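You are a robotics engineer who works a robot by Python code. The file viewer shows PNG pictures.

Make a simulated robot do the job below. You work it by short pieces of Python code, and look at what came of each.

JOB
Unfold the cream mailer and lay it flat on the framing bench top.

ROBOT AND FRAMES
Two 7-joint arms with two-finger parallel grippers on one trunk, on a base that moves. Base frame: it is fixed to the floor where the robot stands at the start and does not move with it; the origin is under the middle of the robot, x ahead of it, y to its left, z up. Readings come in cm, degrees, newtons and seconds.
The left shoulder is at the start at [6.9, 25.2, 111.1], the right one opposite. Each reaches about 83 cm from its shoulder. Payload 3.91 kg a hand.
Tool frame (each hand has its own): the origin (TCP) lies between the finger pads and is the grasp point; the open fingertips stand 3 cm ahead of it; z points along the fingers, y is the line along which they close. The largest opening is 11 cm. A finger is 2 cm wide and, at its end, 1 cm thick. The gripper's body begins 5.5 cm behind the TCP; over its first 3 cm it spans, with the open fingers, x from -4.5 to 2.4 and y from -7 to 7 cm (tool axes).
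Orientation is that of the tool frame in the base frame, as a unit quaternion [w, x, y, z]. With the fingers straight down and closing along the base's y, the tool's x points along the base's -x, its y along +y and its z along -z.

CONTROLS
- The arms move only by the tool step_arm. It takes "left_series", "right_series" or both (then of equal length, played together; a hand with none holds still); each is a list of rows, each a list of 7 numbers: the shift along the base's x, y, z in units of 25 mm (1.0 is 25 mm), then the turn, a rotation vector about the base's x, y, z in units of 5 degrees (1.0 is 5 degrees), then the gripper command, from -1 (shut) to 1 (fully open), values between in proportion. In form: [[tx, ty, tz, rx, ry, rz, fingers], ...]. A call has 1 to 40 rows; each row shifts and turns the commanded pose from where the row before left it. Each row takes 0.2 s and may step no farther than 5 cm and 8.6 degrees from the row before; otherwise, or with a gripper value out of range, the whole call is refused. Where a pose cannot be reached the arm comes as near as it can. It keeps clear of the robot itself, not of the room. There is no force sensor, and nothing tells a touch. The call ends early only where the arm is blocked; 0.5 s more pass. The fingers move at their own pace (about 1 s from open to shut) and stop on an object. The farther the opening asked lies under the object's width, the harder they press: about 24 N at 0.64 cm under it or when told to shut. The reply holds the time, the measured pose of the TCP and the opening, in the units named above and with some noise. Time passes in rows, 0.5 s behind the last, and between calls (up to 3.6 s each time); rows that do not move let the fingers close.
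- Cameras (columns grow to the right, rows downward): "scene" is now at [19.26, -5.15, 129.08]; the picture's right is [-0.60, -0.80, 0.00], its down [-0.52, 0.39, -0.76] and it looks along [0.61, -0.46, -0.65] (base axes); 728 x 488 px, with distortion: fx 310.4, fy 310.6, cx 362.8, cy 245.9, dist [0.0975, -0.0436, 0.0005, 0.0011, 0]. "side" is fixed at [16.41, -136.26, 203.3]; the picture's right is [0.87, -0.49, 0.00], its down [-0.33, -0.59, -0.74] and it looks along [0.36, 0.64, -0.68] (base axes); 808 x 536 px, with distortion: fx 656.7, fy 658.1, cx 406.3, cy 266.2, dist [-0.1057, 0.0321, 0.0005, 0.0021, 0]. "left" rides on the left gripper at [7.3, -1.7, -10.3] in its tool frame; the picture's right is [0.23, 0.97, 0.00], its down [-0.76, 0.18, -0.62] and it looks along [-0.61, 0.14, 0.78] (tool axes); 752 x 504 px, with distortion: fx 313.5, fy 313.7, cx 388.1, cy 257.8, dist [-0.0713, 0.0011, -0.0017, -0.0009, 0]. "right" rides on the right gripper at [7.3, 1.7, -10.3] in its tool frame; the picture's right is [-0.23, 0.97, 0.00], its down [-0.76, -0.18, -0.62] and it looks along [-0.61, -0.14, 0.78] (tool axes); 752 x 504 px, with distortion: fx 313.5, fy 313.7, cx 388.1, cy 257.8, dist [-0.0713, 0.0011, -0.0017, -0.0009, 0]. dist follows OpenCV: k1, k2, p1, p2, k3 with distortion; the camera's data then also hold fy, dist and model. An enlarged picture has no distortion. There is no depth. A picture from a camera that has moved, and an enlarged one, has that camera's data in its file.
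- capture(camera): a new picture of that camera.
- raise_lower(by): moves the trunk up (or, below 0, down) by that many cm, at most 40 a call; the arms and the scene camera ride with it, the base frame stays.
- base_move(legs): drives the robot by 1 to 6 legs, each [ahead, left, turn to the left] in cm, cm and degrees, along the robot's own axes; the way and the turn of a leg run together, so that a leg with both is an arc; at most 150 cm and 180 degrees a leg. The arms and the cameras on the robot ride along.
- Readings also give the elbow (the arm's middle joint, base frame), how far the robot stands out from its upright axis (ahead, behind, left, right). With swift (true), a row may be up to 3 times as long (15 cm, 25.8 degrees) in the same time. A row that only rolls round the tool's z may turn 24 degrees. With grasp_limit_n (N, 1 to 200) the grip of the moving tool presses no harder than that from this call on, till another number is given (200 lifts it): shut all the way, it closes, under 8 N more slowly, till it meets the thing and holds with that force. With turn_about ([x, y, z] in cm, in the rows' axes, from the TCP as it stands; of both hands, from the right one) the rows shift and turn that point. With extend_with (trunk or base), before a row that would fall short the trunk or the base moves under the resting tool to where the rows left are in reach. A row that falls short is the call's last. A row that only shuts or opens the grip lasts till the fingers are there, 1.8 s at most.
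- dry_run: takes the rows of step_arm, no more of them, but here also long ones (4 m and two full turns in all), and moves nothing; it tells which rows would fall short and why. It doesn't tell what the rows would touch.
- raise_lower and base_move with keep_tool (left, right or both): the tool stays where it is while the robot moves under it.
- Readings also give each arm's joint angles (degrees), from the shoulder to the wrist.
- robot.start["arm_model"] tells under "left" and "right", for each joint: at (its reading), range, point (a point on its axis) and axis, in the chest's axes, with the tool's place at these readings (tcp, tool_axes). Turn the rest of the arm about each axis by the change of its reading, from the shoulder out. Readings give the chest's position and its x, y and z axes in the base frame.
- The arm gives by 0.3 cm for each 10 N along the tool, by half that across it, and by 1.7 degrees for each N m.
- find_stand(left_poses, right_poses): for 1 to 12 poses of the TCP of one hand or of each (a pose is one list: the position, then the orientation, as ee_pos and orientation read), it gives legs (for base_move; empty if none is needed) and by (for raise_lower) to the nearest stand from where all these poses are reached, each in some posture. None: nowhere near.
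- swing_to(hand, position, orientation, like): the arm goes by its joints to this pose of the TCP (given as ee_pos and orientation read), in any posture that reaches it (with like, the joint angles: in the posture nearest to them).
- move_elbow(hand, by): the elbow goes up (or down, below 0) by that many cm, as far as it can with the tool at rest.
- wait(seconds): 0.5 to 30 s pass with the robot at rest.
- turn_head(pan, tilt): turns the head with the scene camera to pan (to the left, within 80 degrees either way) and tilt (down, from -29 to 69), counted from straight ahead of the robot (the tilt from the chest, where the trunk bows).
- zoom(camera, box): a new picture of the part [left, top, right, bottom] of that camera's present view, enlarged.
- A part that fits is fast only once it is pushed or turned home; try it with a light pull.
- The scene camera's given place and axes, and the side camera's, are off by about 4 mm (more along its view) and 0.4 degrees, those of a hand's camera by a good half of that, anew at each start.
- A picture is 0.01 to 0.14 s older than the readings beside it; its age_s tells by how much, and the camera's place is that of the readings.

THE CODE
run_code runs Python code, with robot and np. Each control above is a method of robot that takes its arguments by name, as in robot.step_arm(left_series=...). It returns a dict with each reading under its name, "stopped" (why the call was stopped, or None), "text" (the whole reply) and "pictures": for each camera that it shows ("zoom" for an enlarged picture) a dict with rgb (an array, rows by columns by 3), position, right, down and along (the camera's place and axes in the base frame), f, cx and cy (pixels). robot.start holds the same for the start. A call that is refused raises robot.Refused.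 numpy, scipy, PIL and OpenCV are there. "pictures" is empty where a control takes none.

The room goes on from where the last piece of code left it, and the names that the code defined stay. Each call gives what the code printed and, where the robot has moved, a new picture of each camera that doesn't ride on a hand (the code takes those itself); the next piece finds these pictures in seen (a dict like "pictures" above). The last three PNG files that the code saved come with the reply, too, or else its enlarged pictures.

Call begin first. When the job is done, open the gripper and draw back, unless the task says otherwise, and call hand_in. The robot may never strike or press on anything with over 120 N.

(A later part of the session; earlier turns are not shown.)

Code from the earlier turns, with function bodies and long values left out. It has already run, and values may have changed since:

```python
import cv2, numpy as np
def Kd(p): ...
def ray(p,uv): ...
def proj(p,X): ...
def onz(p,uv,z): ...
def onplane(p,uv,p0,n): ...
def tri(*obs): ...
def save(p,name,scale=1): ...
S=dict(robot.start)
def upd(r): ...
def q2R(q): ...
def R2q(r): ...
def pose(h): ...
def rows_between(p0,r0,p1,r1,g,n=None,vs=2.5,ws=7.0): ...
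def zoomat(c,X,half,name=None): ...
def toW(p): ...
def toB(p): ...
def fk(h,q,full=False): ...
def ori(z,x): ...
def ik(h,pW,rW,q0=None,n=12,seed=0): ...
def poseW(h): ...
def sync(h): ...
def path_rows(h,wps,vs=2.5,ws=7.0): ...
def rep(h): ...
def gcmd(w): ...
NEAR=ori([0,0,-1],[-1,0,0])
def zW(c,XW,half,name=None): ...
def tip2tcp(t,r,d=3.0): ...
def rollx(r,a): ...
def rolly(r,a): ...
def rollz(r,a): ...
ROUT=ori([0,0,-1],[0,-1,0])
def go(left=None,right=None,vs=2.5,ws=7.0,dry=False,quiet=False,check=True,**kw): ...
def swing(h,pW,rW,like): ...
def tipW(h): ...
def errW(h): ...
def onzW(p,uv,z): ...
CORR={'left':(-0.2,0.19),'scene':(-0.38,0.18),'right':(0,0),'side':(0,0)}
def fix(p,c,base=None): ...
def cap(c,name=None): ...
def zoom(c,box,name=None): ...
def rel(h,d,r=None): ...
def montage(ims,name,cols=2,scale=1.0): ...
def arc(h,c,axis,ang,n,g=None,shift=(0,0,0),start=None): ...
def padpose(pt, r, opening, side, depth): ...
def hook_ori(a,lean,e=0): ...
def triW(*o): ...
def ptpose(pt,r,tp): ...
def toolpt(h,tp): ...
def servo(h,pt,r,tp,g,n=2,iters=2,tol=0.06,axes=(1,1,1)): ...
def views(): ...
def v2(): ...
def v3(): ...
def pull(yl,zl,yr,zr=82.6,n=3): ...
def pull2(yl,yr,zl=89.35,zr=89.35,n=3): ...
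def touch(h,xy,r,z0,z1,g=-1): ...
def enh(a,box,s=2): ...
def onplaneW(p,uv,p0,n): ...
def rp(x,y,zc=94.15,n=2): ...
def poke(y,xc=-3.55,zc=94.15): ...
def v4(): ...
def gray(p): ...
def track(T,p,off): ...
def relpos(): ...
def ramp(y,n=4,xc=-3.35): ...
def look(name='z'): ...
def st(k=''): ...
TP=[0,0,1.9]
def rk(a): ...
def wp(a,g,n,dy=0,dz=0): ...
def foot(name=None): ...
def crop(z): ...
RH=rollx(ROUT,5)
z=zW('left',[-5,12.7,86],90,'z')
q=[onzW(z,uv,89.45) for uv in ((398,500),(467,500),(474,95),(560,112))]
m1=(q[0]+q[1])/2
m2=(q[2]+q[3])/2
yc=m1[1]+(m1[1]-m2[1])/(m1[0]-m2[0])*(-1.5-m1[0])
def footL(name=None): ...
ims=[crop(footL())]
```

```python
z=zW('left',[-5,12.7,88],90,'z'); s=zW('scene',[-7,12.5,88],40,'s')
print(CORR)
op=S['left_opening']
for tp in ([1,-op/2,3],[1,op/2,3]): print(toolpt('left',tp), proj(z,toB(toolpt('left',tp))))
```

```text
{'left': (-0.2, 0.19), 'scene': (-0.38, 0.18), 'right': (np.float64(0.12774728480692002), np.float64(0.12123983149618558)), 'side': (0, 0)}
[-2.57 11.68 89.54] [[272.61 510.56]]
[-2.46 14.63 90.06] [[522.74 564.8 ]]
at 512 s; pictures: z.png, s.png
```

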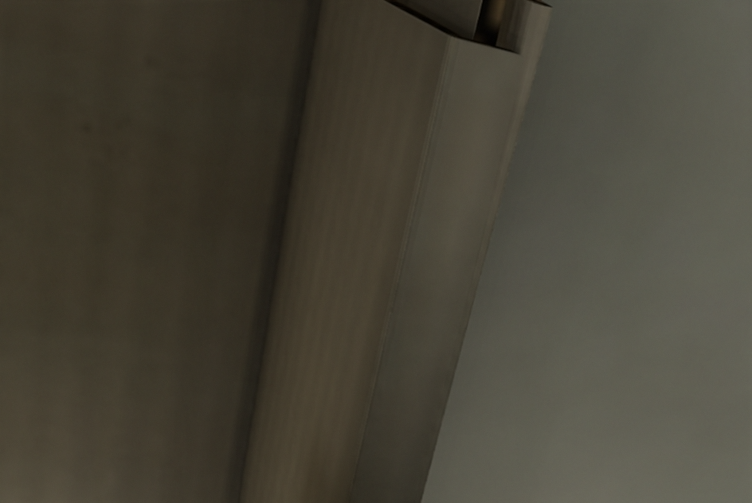

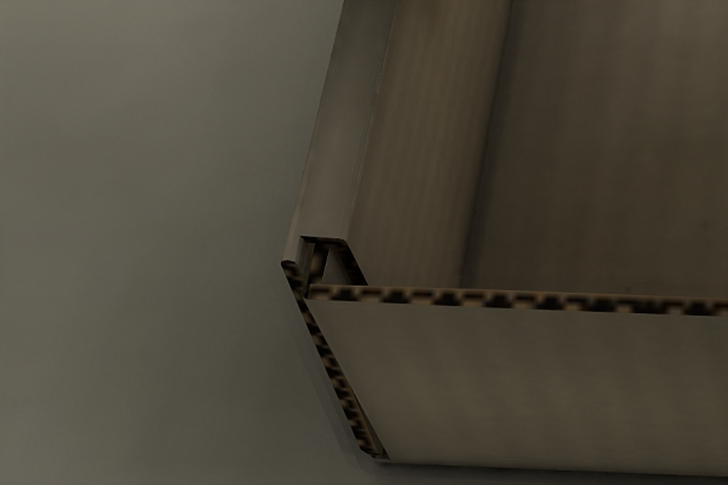

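```python
C=np.array([-1.5,12.8,89.35])
go(left=[wp(20,gcmd(3.2),3,-0.2,1.5),wp(20,gcmd(3.2),4,-0.2,0)])
go(left=[wp(20,gcmd(2.2),2)])
ims=[crop(footL())]
if errW('left')[2]<0.4:
    go(left=[wp(6,-1,5,0,0.1)]); ims.append(crop(footL()))
    go(left=[wp(-12,-1,5,0.45,0.25)]); print(errW('right'))
    go(left=[wp(-12,gcmd(2.6),1,0.3,0.25)]); 
    go(left=[wp(10,gcmd(3.4),4,0,1.5)]); ims.append(crop(footL()))
montage(ims,'a',3); cap('left','l')
```

```text
left W [-1.61 11.87 91.24] z [ 0.01  0.34 -0.94] x [-1.    0.04 -0.  ] open 3.21 err [-0.08 -0.08  0.1 ] 0.3deg q [ 134.   16. -115.  102.  -82.   87. -101.]
left W [-1.55 12.19 91.21] z [ 0.02  0.34 -0.94] x [-1.    0.04 -0.  ] open 2.22 err [-0.03  0.04  0.07] 0.4deg q [ 134.   16. -115.  102.  -82.   87. -101.]
left W [-1.48 12.47 91.6 ] z [ 0.01  0.1  -0.99] x [-1.    0.03 -0.  ] open 0.92 err [ 0.02 -0.13  0.26] 0.4deg q [ 132.   26. -111.  107.  -83.   78. -104.]
left W [-1.55 13.42 91.41] z [-0.   -0.21 -0.98] x [-1.    0.03 -0.01] open 1.03 err [-0.07 -0.23 -0.05] 0.4deg q [ 130.   38. -108.  112.  -81.   66. -112.]
[0.01 0.05 1.6 ]
left W [-1.4  13.5  91.61] z [ 0.   -0.2  -0.98] x [-1.    0.03 -0.01] open 2.63 err [0.09 0.   0.15] 0.5deg q [ 130.   38. -107.  112.  -81.   66. -112.]
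left W [-1.59 12.37 92.99] z [ 0.01  0.17 -0.98] x [-1.    0.03 -0.01] open 3.42 err [-0.07 -0.1   0.27] 0.4deg q [ 136.   23. -112.  106.  -80.   81. -103.]
at 519 s; pictures: scene, side, a.png, l.png
```

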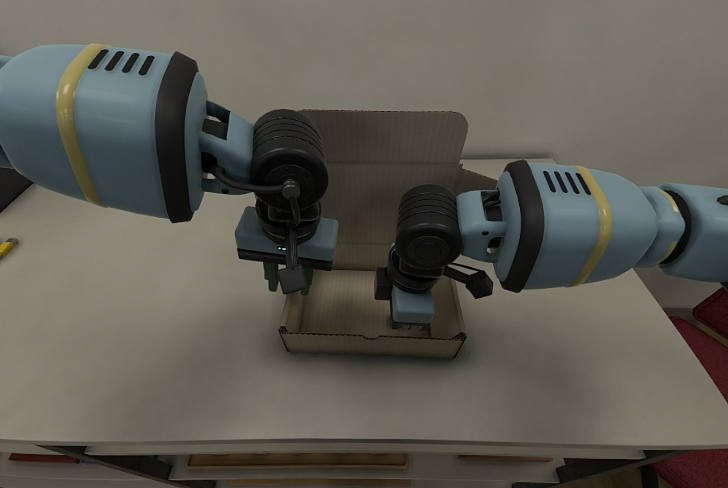

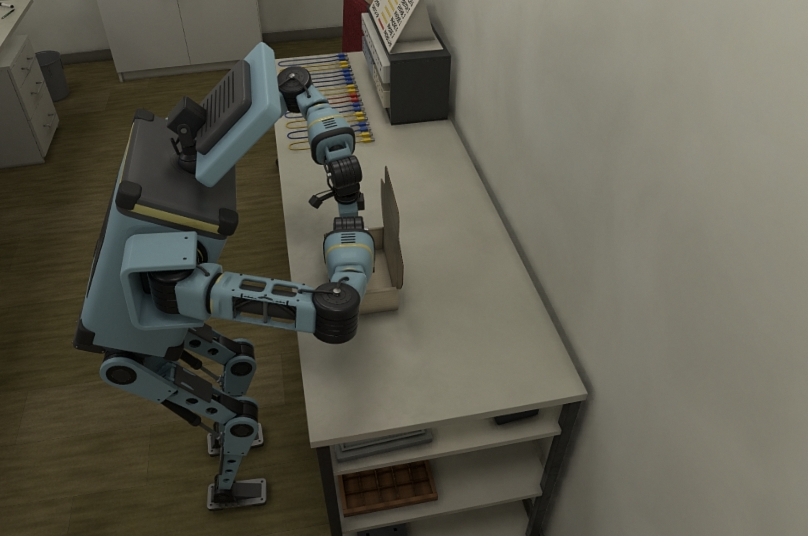

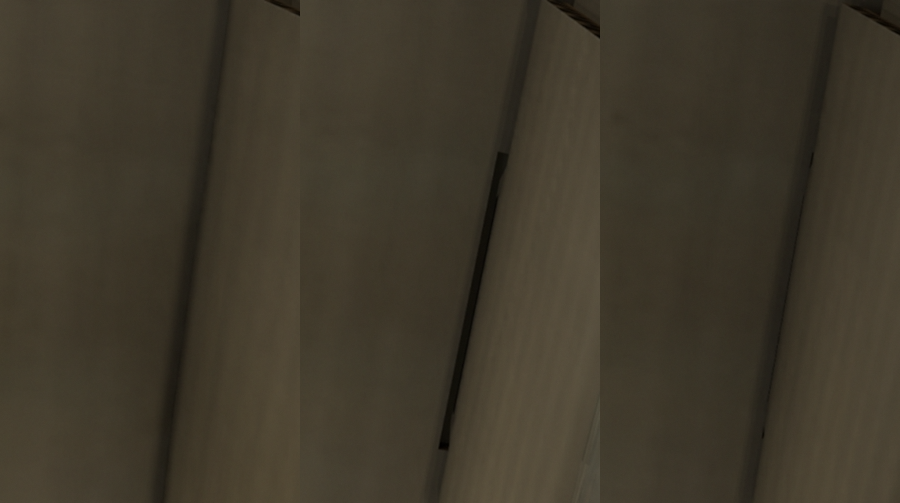

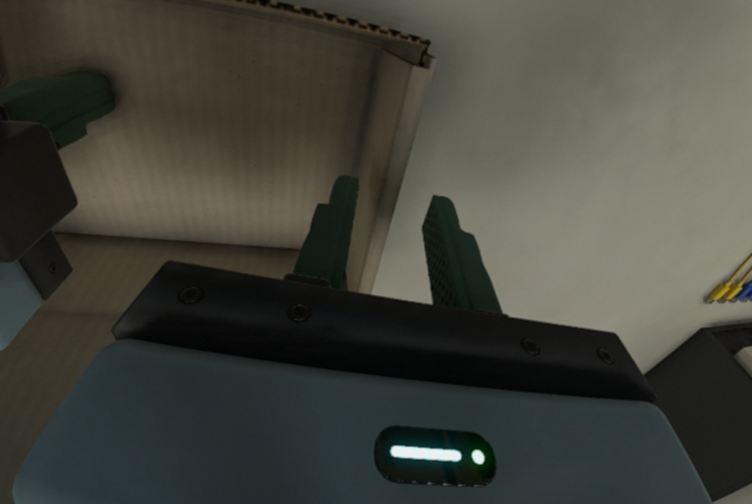

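```python
def edgepos(z):
    g=gray(z).astype(float)[30:130].mean(0); g=np.convolve(g,np.ones(5)/5,'same'); d=g[12:]-g[:-12]
    i=int(np.argmax(d[20:540]))+26; return i,round(float(d[i-6]),1)
z0=footL(); e0=edgepos(z0); print(e0)
ims=[z0['rgb'][:,126:526]]
def strokeL(dy=0.2,end=-14):
    go(left=[wp(20,gcmd(3.2),3,-0.2,1.5),wp(20,gcmd(3.2),3,-0.2,0),wp(20,gcmd(2.2),2)],quiet=True)
    assert errW('left')[2]<0.45
    go(left=[wp(6,-1,5,0,0.1)],quiet=True)
    go(left=[wp(end,-1,5,dy,0.25)])
    go(left=[wp(end,gcmd(3.0),1,dy,0.25)],quiet=True)
    go(left=[wp(10,gcmd(3.4),4,0,1.5)],quiet=True)
for k in range(3):
    strokeL(); z=footL(); e=edgepos(z); print(k,e); ims.append(z['rgb'][:,126:526])
    if abs(e[0]-e0[0])>30 or e[1]<0.5*e0[1]: break
montage(ims,'a',4); cap('left','l')
```

```text
(457, 13.0)
left W [-1.43 13.41 91.36] z [-0.   -0.23 -0.97] x [-1.    0.03 -0.01] open 1.04 err [ 0.06 -0.04 -0.08] 0.7deg q [ 131.   39. -107.  112.  -80.   65. -112.]
0 (453, 12.6)
left W [-1.49 13.51 91.48] z [-0.01 -0.24 -0.97] x [-1.    0.03 -0.  ] open 1.06 err [-0.01  0.05  0.04] 0.4deg q [ 129.   39. -106.  112.  -81.   66. -113.]
1 (295, 21.0)
at 532 s; pictures: scene, side, a.png, l.png
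```

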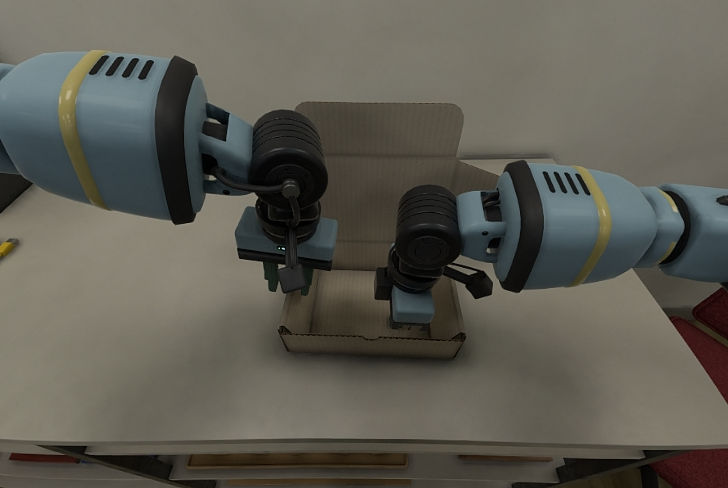

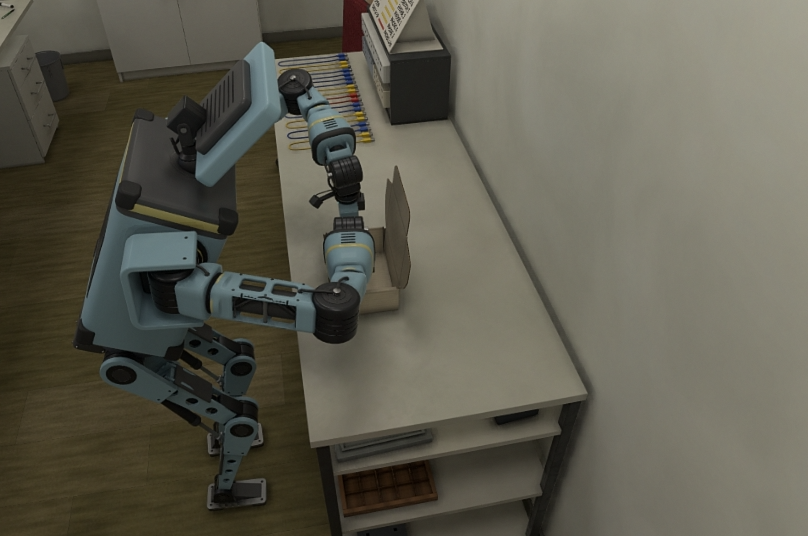

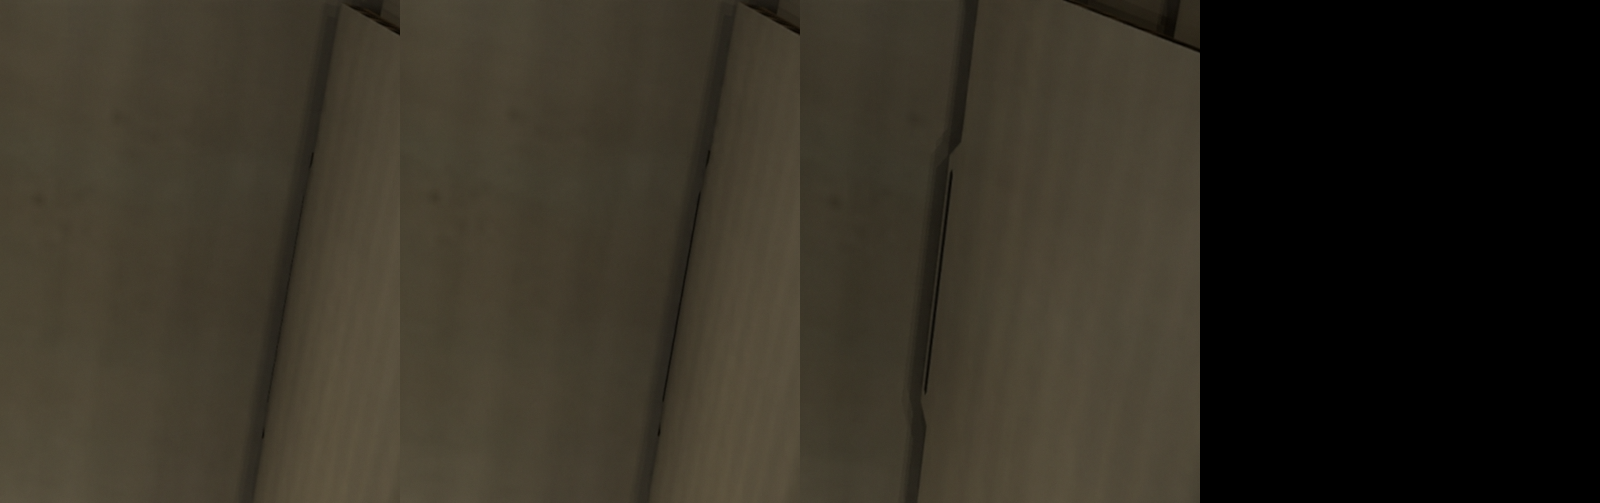

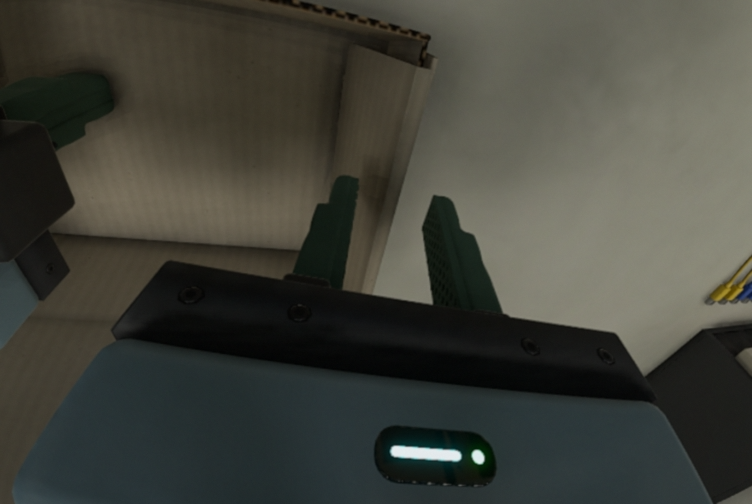

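```python
go(left=[rel('left',[0,0,5])+(gcmd(3.4),4),([-4,24,104],NEAR,gcmd(3.4),None)],right=[rel('right',[0,0,2.5])+(-1,4),rel('right',[0,0,13])+(-1,6),([-6,-22,102],ROUT,-1,None)])
s=zW('scene',[0,1,87],130,'s'); d=zW('side',[0,1,92],110,'d')
```

```text
left W [ -4.03  24.09 104.23] z [ 0. -0. -1.] x [-1.  0. -0.] open 3.43 err [-0.03  0.09  0.23] 0.3deg q [ 148.   50. -104.  116.  -70.   89. -116.]
right W [ -6.02 -21.98 101.9 ] z [-0. -0. -1.] x [ 0.01 -1.    0.  ] open 0.0 err [-0.02  0.02 -0.1 ] 0.3deg q [129.  55. -85. 122. 103. -98. -21.]
at 537 s; pictures: scene, side, s.png, d.png
```

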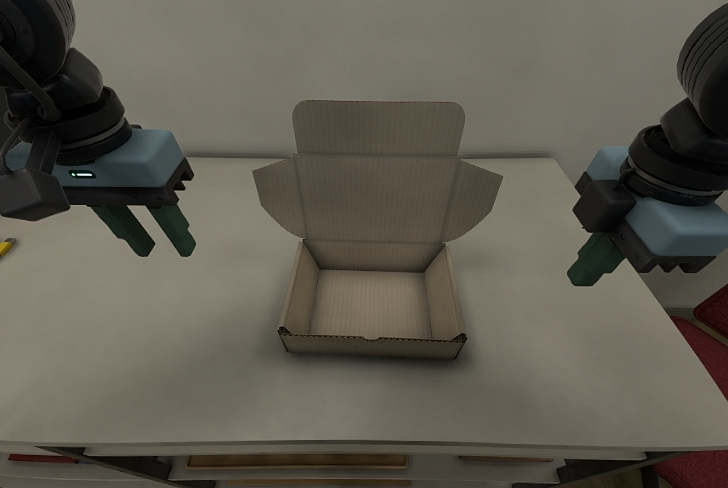

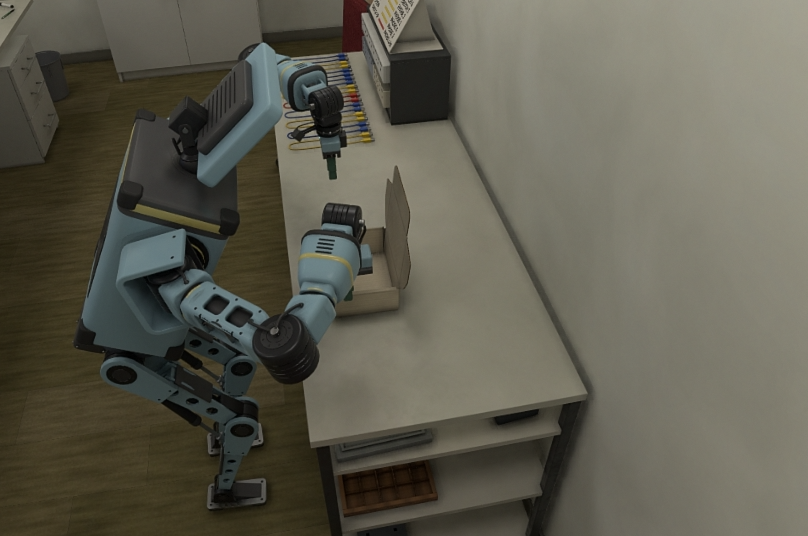

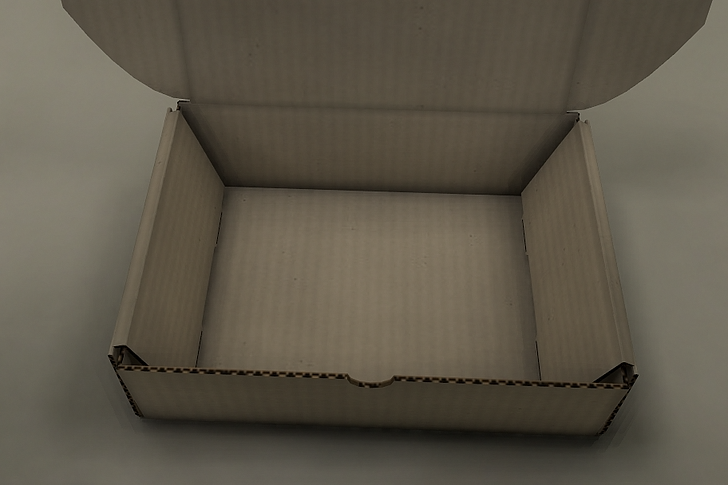

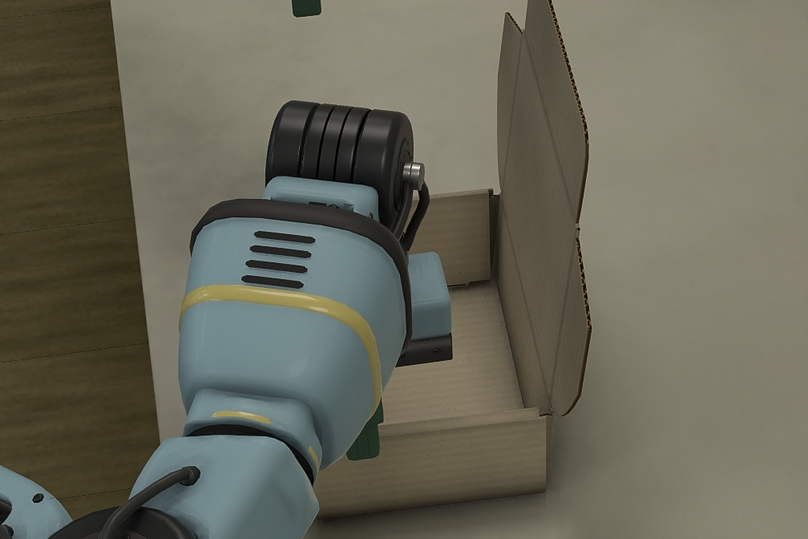

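```python
YW=-2.0
RR=rk(40); RL=rk(-40)
ER=[0,-1,3]; EL=[0,1,3]
go(left=[(ptpose([-1.5,12.2,93],RL,EL),RL,-1,None)],right=[([-4,-19,100],rk(0),-1,None),(ptpose([-1.5,-10.5,93],RR,ER),RR,-1,None)])
zr=zW('right',[-5.5,-11,88.5],80,'zr'); zl=zW('left',[-5.5,13,88.5],80,'zl')
s1=zW('scene',[-7.5,-10.5,88.5],32); s2=zW('scene',[-7.3,12.5,88.5],32); montage([s2,s1],'s',2)
```

```text
left W [-1.48 13.36 96.01] z [-0.02 -0.65 -0.76] x [-1.    0.03 -0.  ] open 0.0 err [-0.02 -0.01  0.07] 0.4deg q [ 121.   52.  -96.  114.  -66.   52. -130.]
right W [ -1.67 -11.61  95.82] z [ 0.02  0.64 -0.77] x [-1.    0.03  0.  ] open 0.0 err [-0.13  0.05 -0.12] 0.3deg q [110.  55. -83. 116. 107. -57.  57.]
at 542 s; pictures: scene, side, zr.png, zl.png, s.png
```

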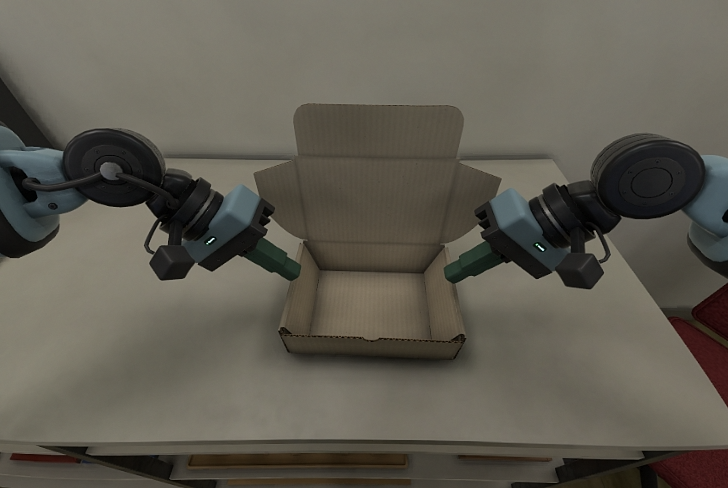

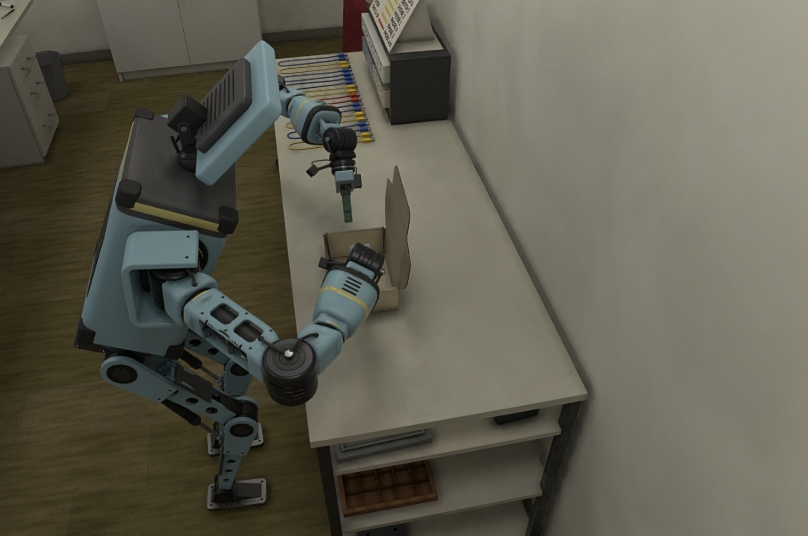

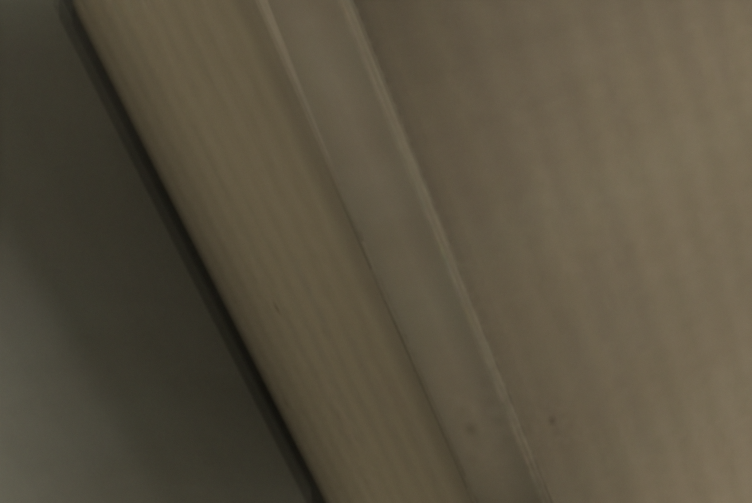

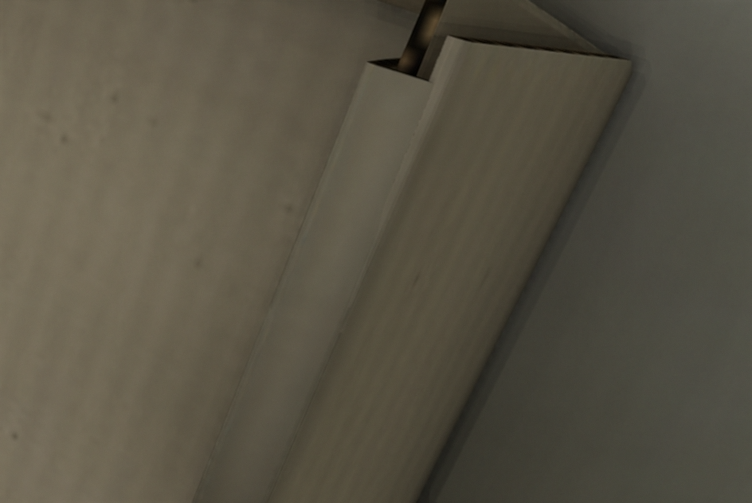

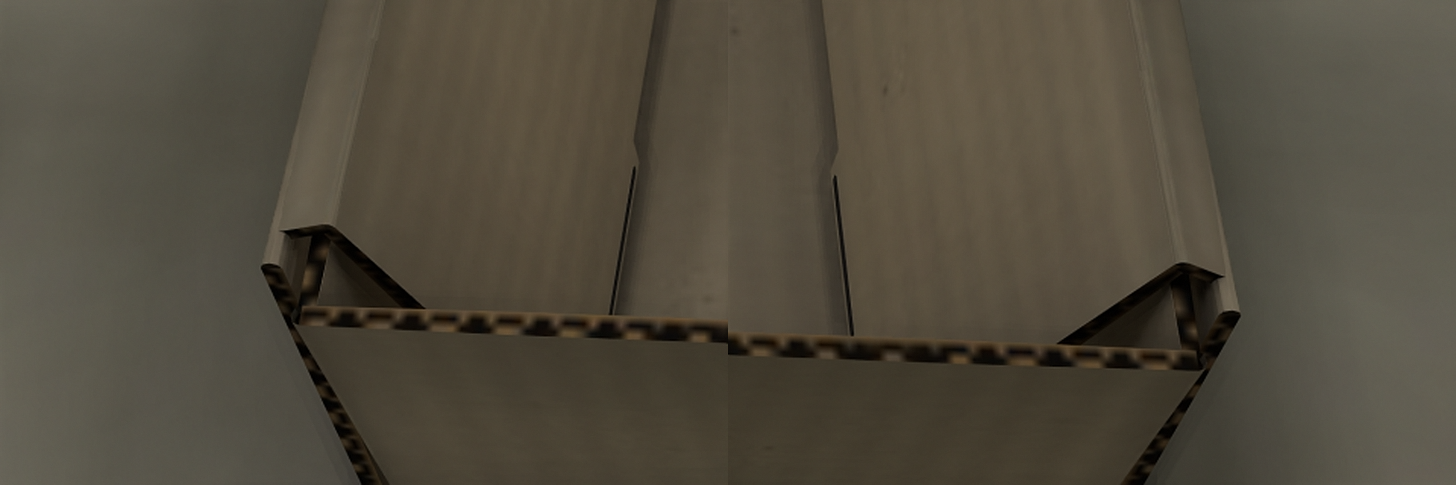

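```python
print('left Q',triW((s2,(328,225)),(zl,(368,62))))
print('left outer top',triW((s2,(263,266)),(zl,(458,38))))
print('left O',onzW(zl,(631,61),82.05),onzW(zl,(418,500),82.05))
print('right O',onzW(zr,(72,2),82.05),onzW(zr,(326,500),82.05))
for zz in (89.6,89.8,90.0):
    print(zz,'right Q scene',onzW(s1,(455,263),zz),'cam',onzW(zr,(347,2),zz),onzW(zr,(546,500),zz),' left Q',onzW(s2,(328,225),zz),onzW(zl,(368,62),zz),onzW(zl,(197,500),zz))
print('feet',onzW(s1,(107,180),83.0),onzW(s2,(634,170),83.0))
```

```text
left Q (array([-7.55, 12.73, 89.78]), array([0.05, 0.05]))
left outer top (array([-7.97, 13.47, 89.56]), array([0.07, 0.07]))
left O [-7.91 13.23 82.05] [-1.3  13.14 82.05]
right O [ -8.69 -11.3   82.05] [ -1.35 -11.52  82.05]
89.6 right Q scene [ -8.27 -11.18  89.6 ] cam [ -8.05 -10.62  89.6 ] [ -2.57 -10.79  89.6 ]  left Q [-7.51 12.81 89.6 ] [-7.5  12.62 89.6 ] [-2.54 12.5  89.6 ]
89.8 right Q scene [ -8.37 -11.11  89.8 ] cam [ -8.06 -10.69  89.8 ] [ -2.65 -10.87  89.8 ]  left Q [-7.62 12.75 89.8 ] [-7.51 12.7  89.8 ] [-2.62 12.58 89.8 ]
90.0 right Q scene [ -8.47 -11.05  90.  ] cam [ -8.07 -10.77  90.  ] [ -2.73 -10.94  90.  ]  left Q [-7.72 12.69 90.  ] [-7.53 12.78 90.  ] [-2.7  12.66 90.  ]
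feet [-3.74 -8.68 83.  ] [-3.21 10.4  83.  ]
at 542 s; pictures: none, as the robot has not moved
```

```python
OL=13.0; OR=-11.4; X0=-1.5
def both(out,up,n=3,roll=40):
    RR=rk(roll); RL=rk(-roll)
    go(left=[(ptpose([X0,OL+out,82.13+up],RL,EL),RL,-1,n)],right=[(ptpose([X0,OR-out,82.13+up],RR,ER),RR,-1,n)],quiet=True)
    el,er=errW('left'),errW('right'); print((out,up),'L',el,'R',er); return max(np.abs(el).max(),np.abs(er).max())
both(-1.6,8.5); both(-1.5,7.1)
for o,u in ((-0.8,7.1),(-0.1,7.1),(0.6,7.15),(1.3,7.15)):
    if both(o,u)>0.9: break
s=zW('scene',[0,1,87],130,'s')
```

```text
(-1.6, 8.5) L [0.   0.02 0.07] R [-0.08  0.16 -0.11]
(-1.5, 7.1) L [ 0.01  0.   -0.05] R [-0.09  0.05 -0.09]
(-0.8, 7.1) L [ 0.01 -0.05  0.05] R [-0.12  0.16 -0.1 ]
(-0.1, 7.1) L [-0.14 -0.28  0.09] R [-0.15  0.54 -0.05]
(0.6, 7.15) L [-0.02  0.03  0.5 ] R [-0.16  0.35  0.15]
(1.3, 7.15) L [ 0.03 -0.04  0.25] R [-0.06  0.29  0.25]
at 548 s; pictures: scene, side, s.png
```

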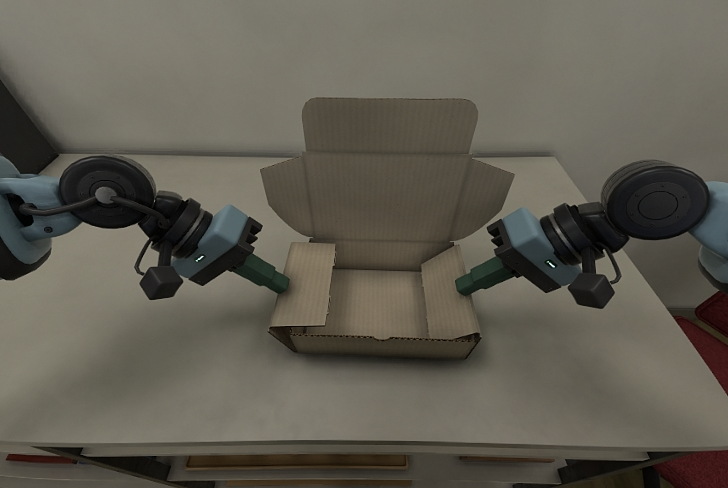

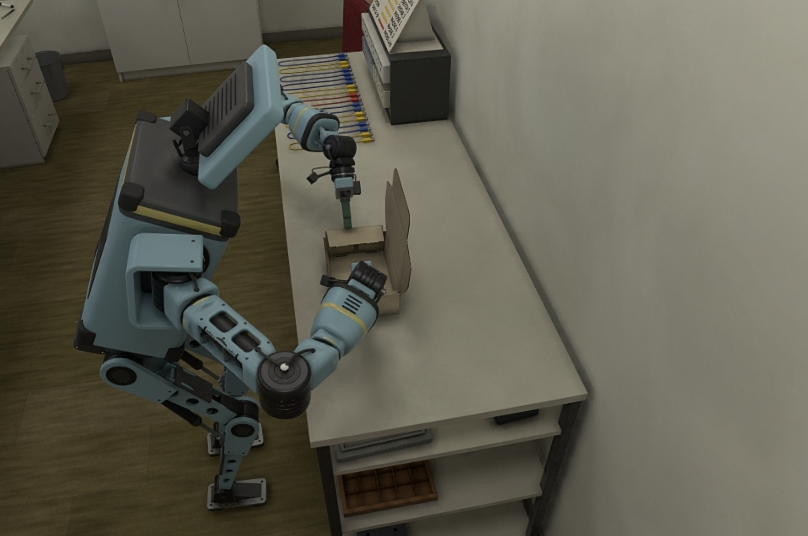

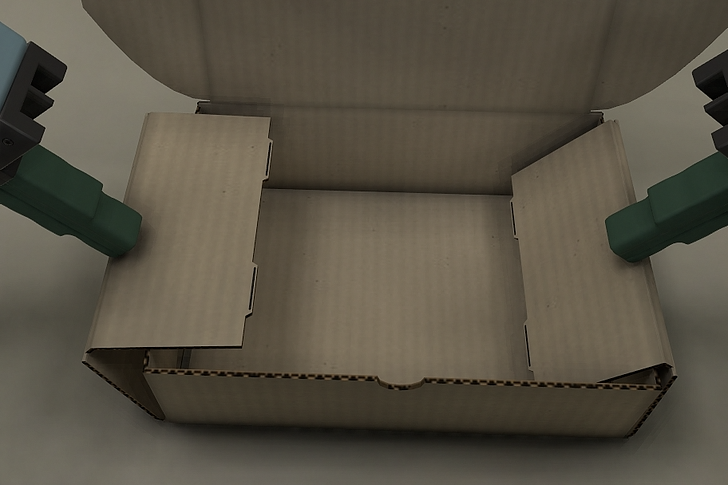

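```python
go(left=[rel('left',[0,0.5,4])+(-1,5),rel('left',[0,4,4])+(-1,4)],right=[rel('right',[0,0,4])+(-1,5),rel('right',[0,-4,4])+(-1,4)])
s=zW('scene',[0,1,87],130,'s')
s1=zW('scene',[-7.5,-10.5,87.5],50); s2=zW('scene',[-7.3,11,87.5],50); montage([s2,s1],'t',2)
```

```text
left W [-1.48 19.55 96.37] z [-0.02 -0.65 -0.76] x [-1.    0.03 -0.  ] open 0.0 err [-0.03  0.09  0.15] 0.4deg q [ 120.   61.  -93.  114.  -61.   58. -138.]
right W [ -1.69 -17.71  96.29] z [ 0.02  0.64 -0.77] x [-1.    0.03  0.  ] open 0.0 err [-0.15  0.15  0.07] 0.2deg q [108.  64. -79. 115. 112. -62.  48.]
at 551 s; pictures: scene, side, s.png, t.png
```

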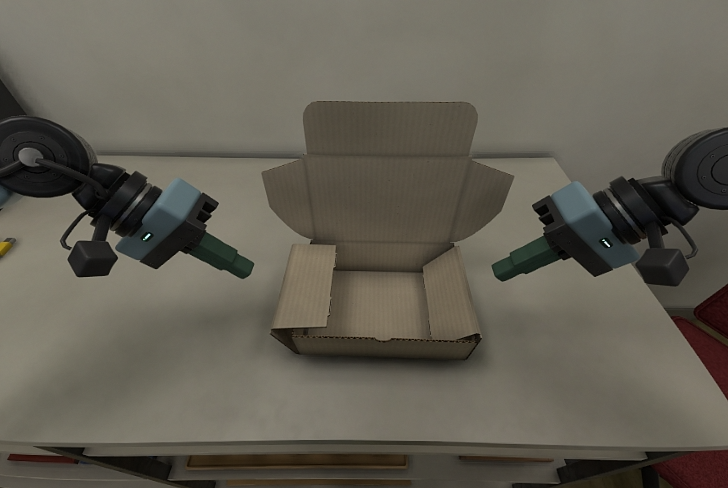

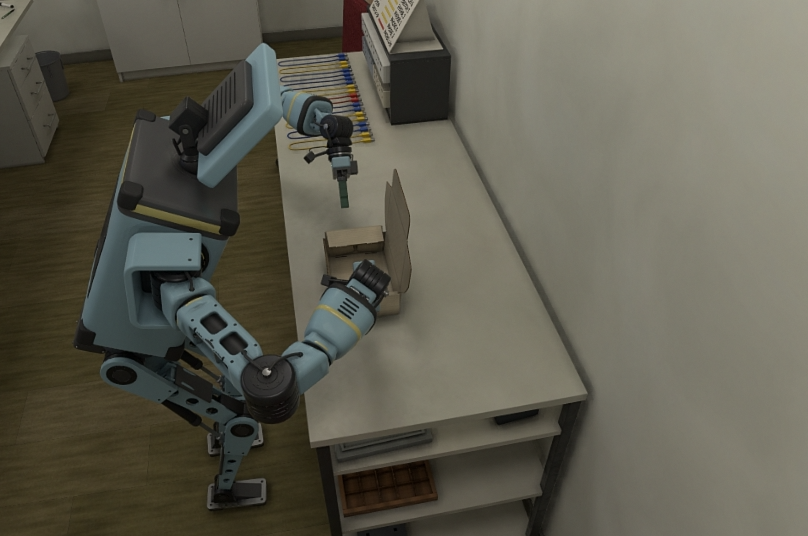

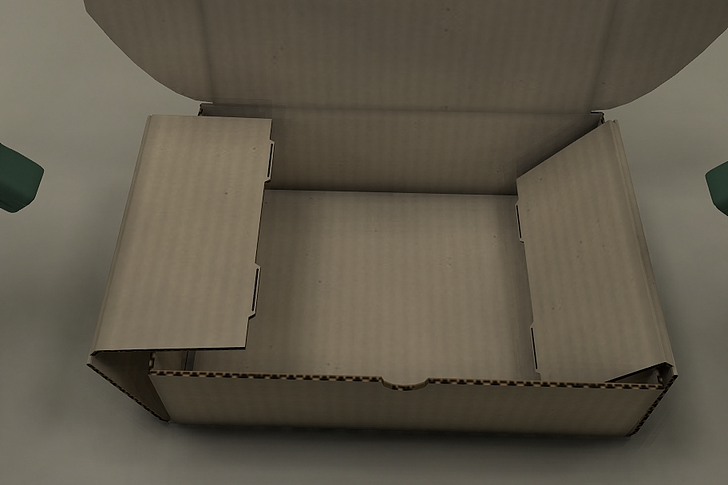

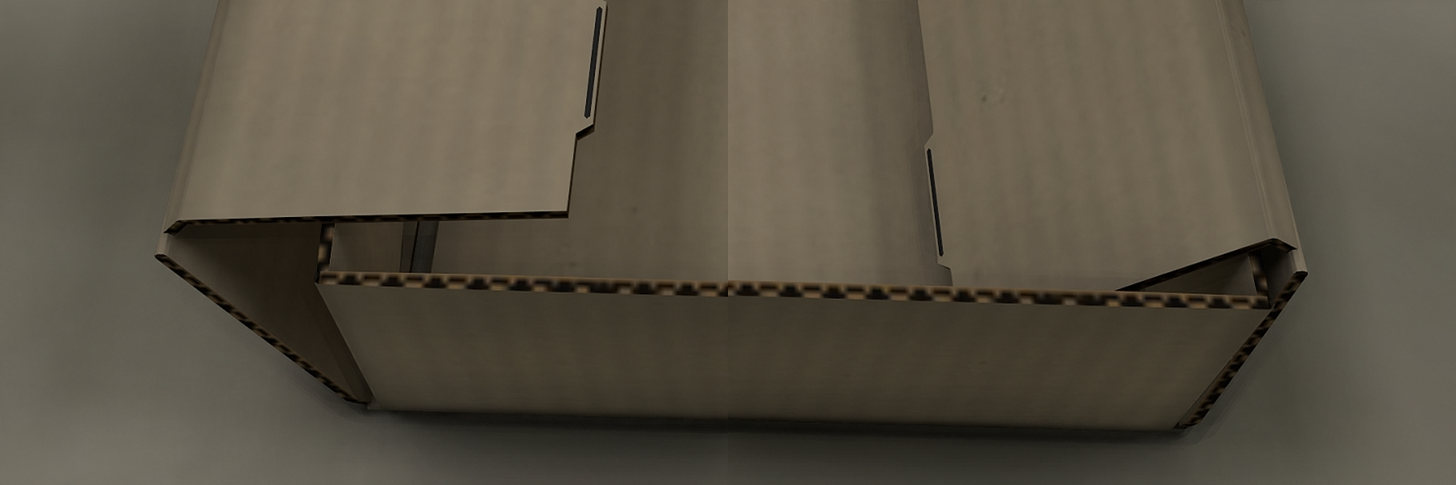

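```python
fl=onzW(s2,(366,403),82.05); fr=onzW(s1,(455,428),82.05); print(fl,fr,np.linalg.norm(fl-fr),np.degrees(np.arctan2(-(fl-fr)[0],(fl-fr)[1])))
print('Qleft',onplaneW(s2,(178,221),[-7.35,0,0],[1,0.035,0]),'edge',onplaneW(s2,(568,212),[-7.35,0,0],[1,0.035,0]))
RH=rollz(ROUT,-2)
go(right=[([-3,-8,99],rk(10),-1,None),(tip2tcp([-2.5,-2.3,93],RH),RH,-1,None),(tip2tcp([-2.5,-2.3,83.3],RH),RH,-1,6),(tip2tcp([-2.5,-2.3,81.4],RH),RH,-1,4)])
```

```text
[-8.09 11.77 82.05] [ -8.75 -13.13  82.05] 24.91005431913094 -1.5074919336306387
Qleft [-7.84 14.14 89.58] edge [-7.59  6.95 89.53]
right W [-2.62 -2.09 85.24] z [ 0.  0. -1.] x [-0.03 -1.   -0.  ] open 0.0 err [-0.12  0.21  0.84] 0.2deg q [114.  20. -96. 103.  83. -83.  -4.]
at 556 s; pictures: scene, side
```

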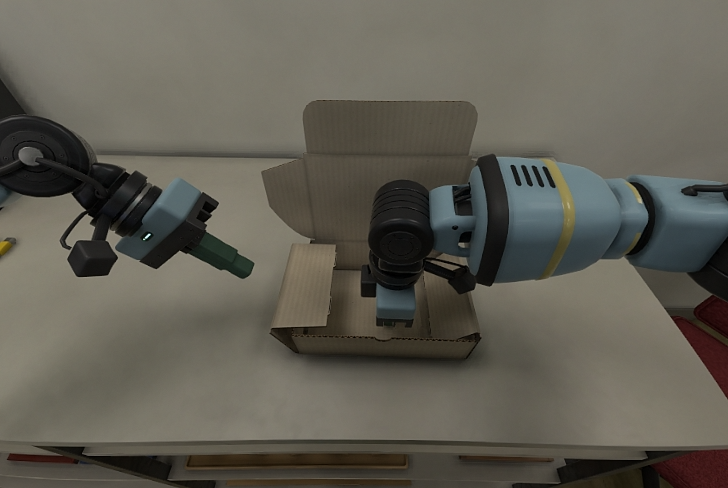

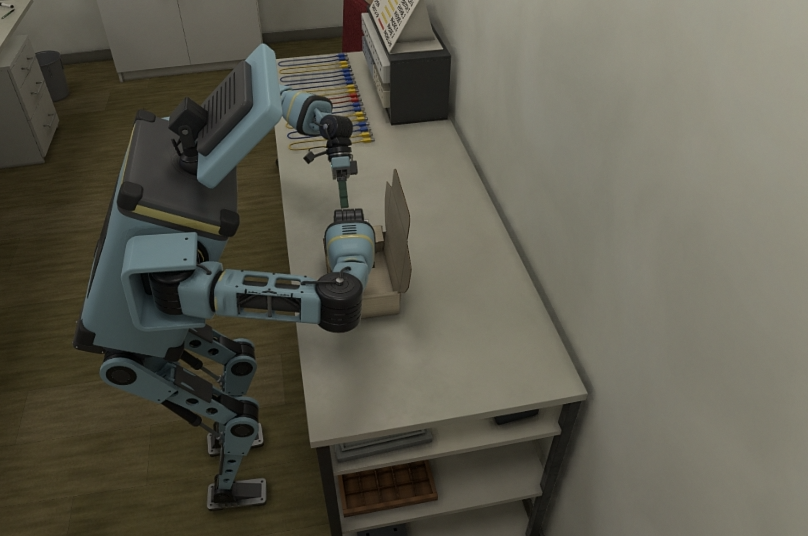

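```python
YW=-1.5
OL=11.5; OR=-13.15
RL=rk(-8); EI=[0,-1,3]
def pl(out,up,r=None,tp=EI,x=X0,n=1): 
    r=RL if r is None else r
    return (ptpose([x,OL+out,82.13+up],r,tp),r,-1,n)
go(left=[pl(1.35,10.5,n=None),pl(1.35,7.8,n=4)])
for a0,a1 in ((10,30),(30,50),(50,68)):
    w=[]
    for a in np.linspace(a0,a1,6)[1:]:
        rad=7.62-0.17*(a-10)/58
        w.append(pl(rad*np.sin(np.radians(a)),rad*np.cos(np.radians(a))))
    go(left=w)
    if np.abs(errW('left')).max()>0.7: break
s=zW('scene',[-3,13,86],80,'s')
```

```text
left W [-1.37 14.23 93.  ] z [-0.   -0.15 -0.99] x [-1.    0.03 -0.  ] open 0.0 err [ 0.09 -0.03  0.24] 0.4deg q [ 131.   38. -105.  112.  -80.   72. -110.]
left W [-1.49 16.68 91.73] z [-0.   -0.15 -0.99] x [-1.    0.03 -0.  ] open 0.0 err [-0.03 -0.01  0.22] 0.5deg q [ 130.   42. -106.  113.  -82.   72. -113.]
left W [-1.47 18.7  89.91] z [ 0.   -0.15 -0.99] x [-1.    0.03 -0.  ] open 0.0 err [-0.    0.05  0.13] 0.4deg q [ 128.   45. -107.  114.  -84.   70. -115.]
left W [-1.42 19.94 87.89] z [ 0.   -0.15 -0.99] x [-1.    0.03 -0.  ] open 0.0 err [0.04 0.12 0.14] 0.4deg q [ 127.   46. -109.  114.  -86.   68. -116.]
at 563 s; pictures: scene, side, s.png
```

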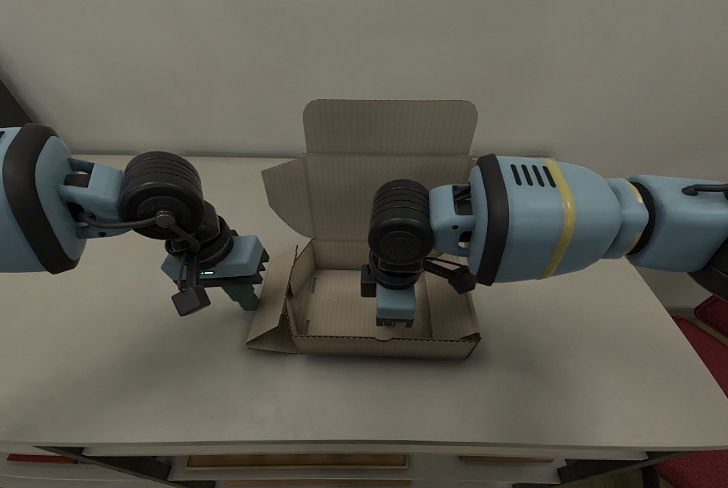

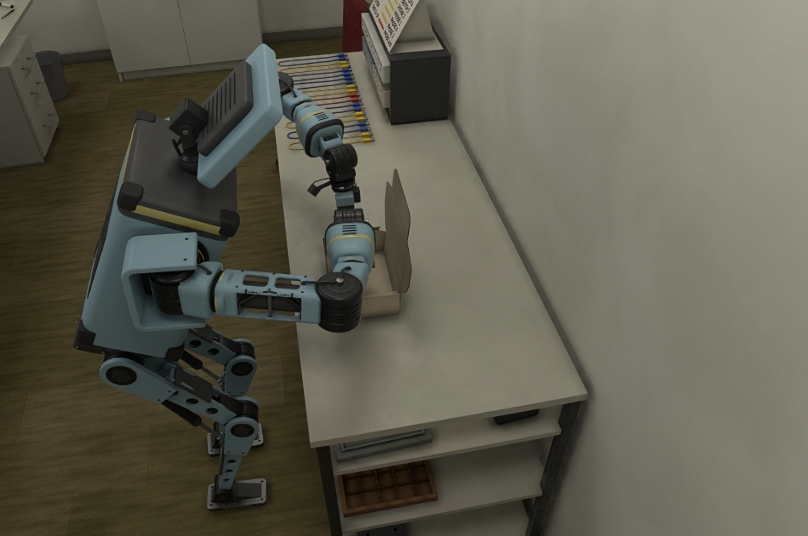

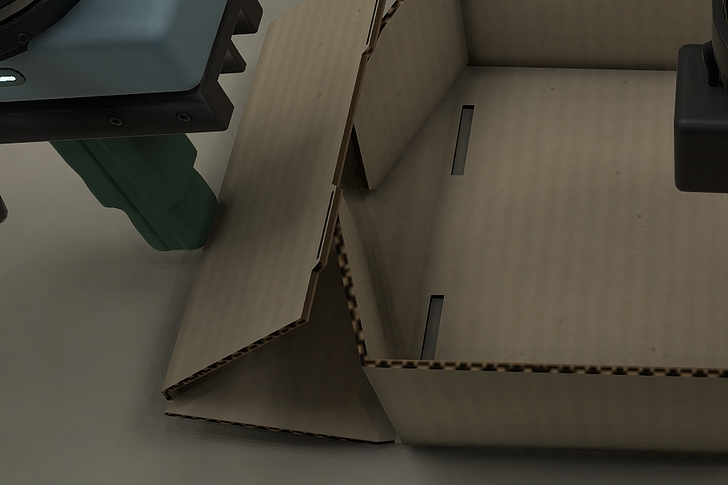

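```python
go(left=[rel('left',[0,0.8,2])+(-1,3),rel('left',[0,0,7])+(-1,4),(tip2tcp([-2,15.5,94.5],rk(0)),rk(0),-1,4)])
l=cap('left','l'); s=zW('scene',[-3,13,86],80,'s')
```

```text
left W [-2.15 15.63 97.62] z [ 0.01 -0.01 -1.  ] x [-1.    0.02 -0.01] open 0.0 err [-0.15  0.13  0.12] 0.5deg q [ 136.   36. -103.  112.  -78.   82. -109.]
at 566 s; pictures: scene, side, l.png, s.png
```

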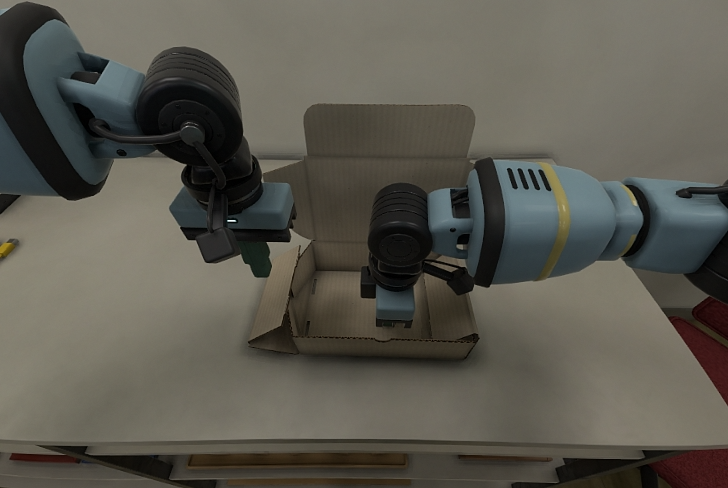

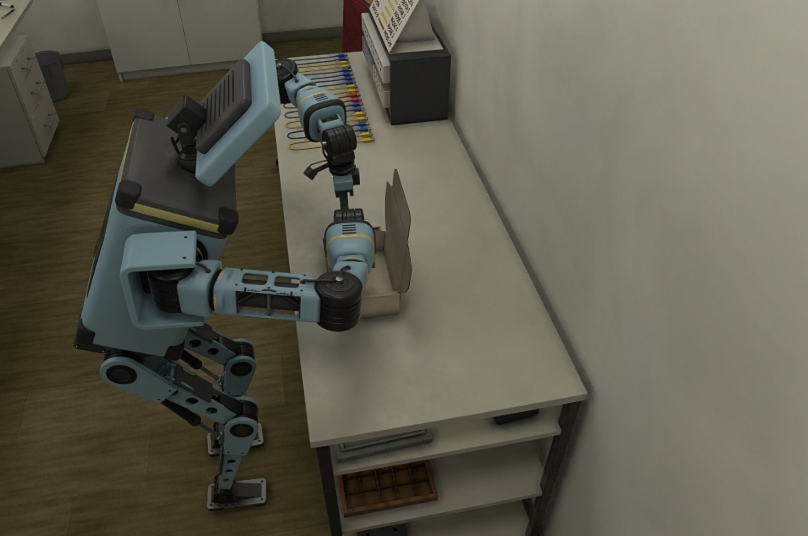

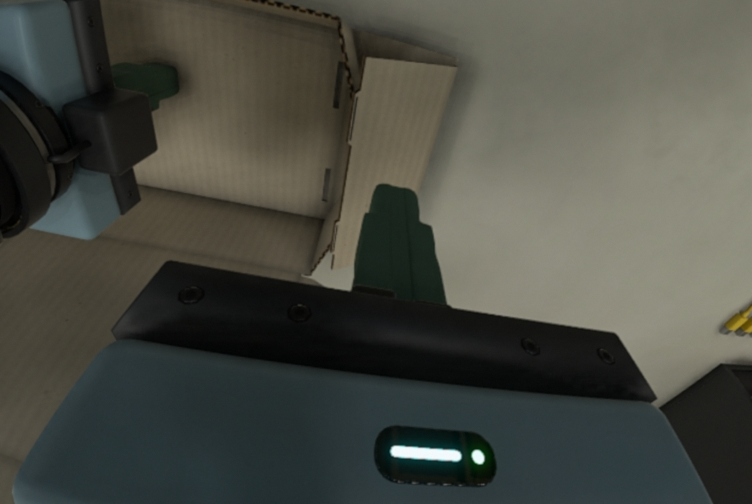

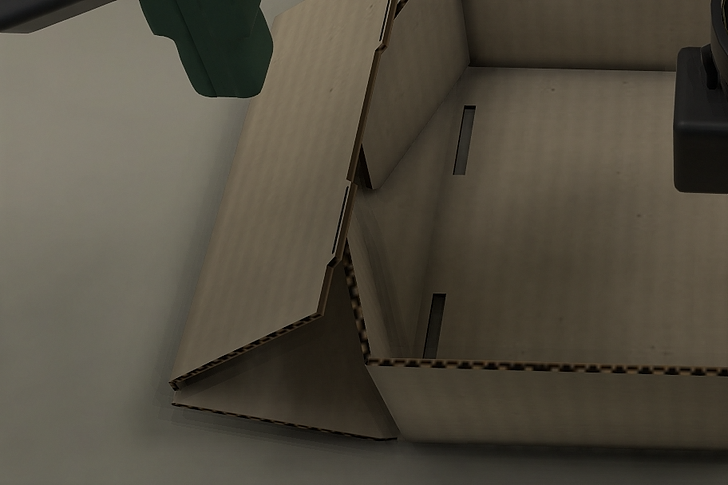

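```python
zl=zoom('left',[300,0,480,120],'zl')
print(triW((s,(322,314)),(l,(366,58))))
print('Q',triW((s,(171,382)),(l,(456,67))))
print('ear root',triW((s,(371,361)),(l,(339,20))))
```

```text
(array([-7.17, 13.15, 89.05]), array([0.01, 0.01]))
Q (array([-7.47, 18.79, 84.95]), array([0.04, 0.04]))
ear root (array([-8.56, 11.49, 88.73]), array([0.03, 0.03]))
at 566 s; pictures: zl.png
```

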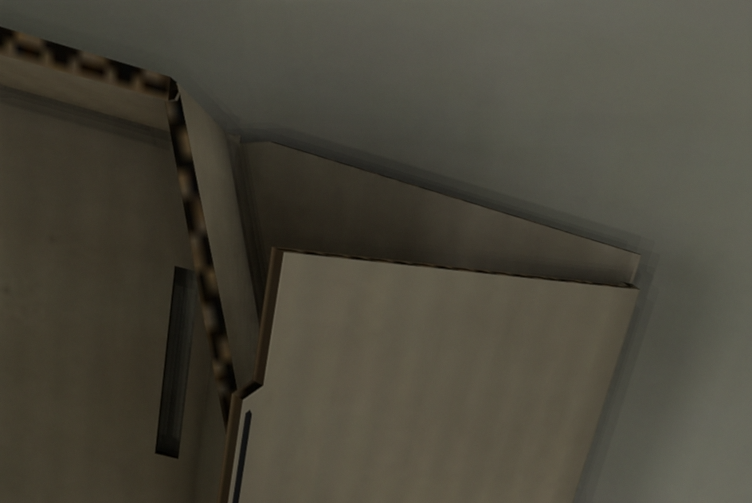

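```python
RV=rk(0)
def pv(out,up,n=1,x=-0.5): return (ptpose([x,OL+out,82.13+up],RV,EL),RV,-1,n)
go(left=[pv(0.7,9.5,4),pv(0.7,4.5,5)])
go(left=[pv(2.0,4.4,3),pv(3.45,4.1,3),pv(5.0,4.9,3),pv(7.3,5.4,4)])
s=zW('scene',[-3,15,86],85,'s')
```

```text
left W [-0.65 11.2  89.73] z [ 0.01 -0.01 -1.  ] x [-1.    0.02 -0.01] open 0.0 err [-0.12 -0.    0.1 ] 0.6deg q [ 129.   27. -108.  106.  -84.   75. -105.]
left W [-0.67 17.74 90.61] z [ 0.01 -0.01 -1.  ] x [-1.    0.02 -0.01] open 0.0 err [-0.14 -0.06  0.08] 0.6deg q [ 131.   38. -108.  111.  -85.   76. -111.]
at 571 s; pictures: scene, side, s.png
```

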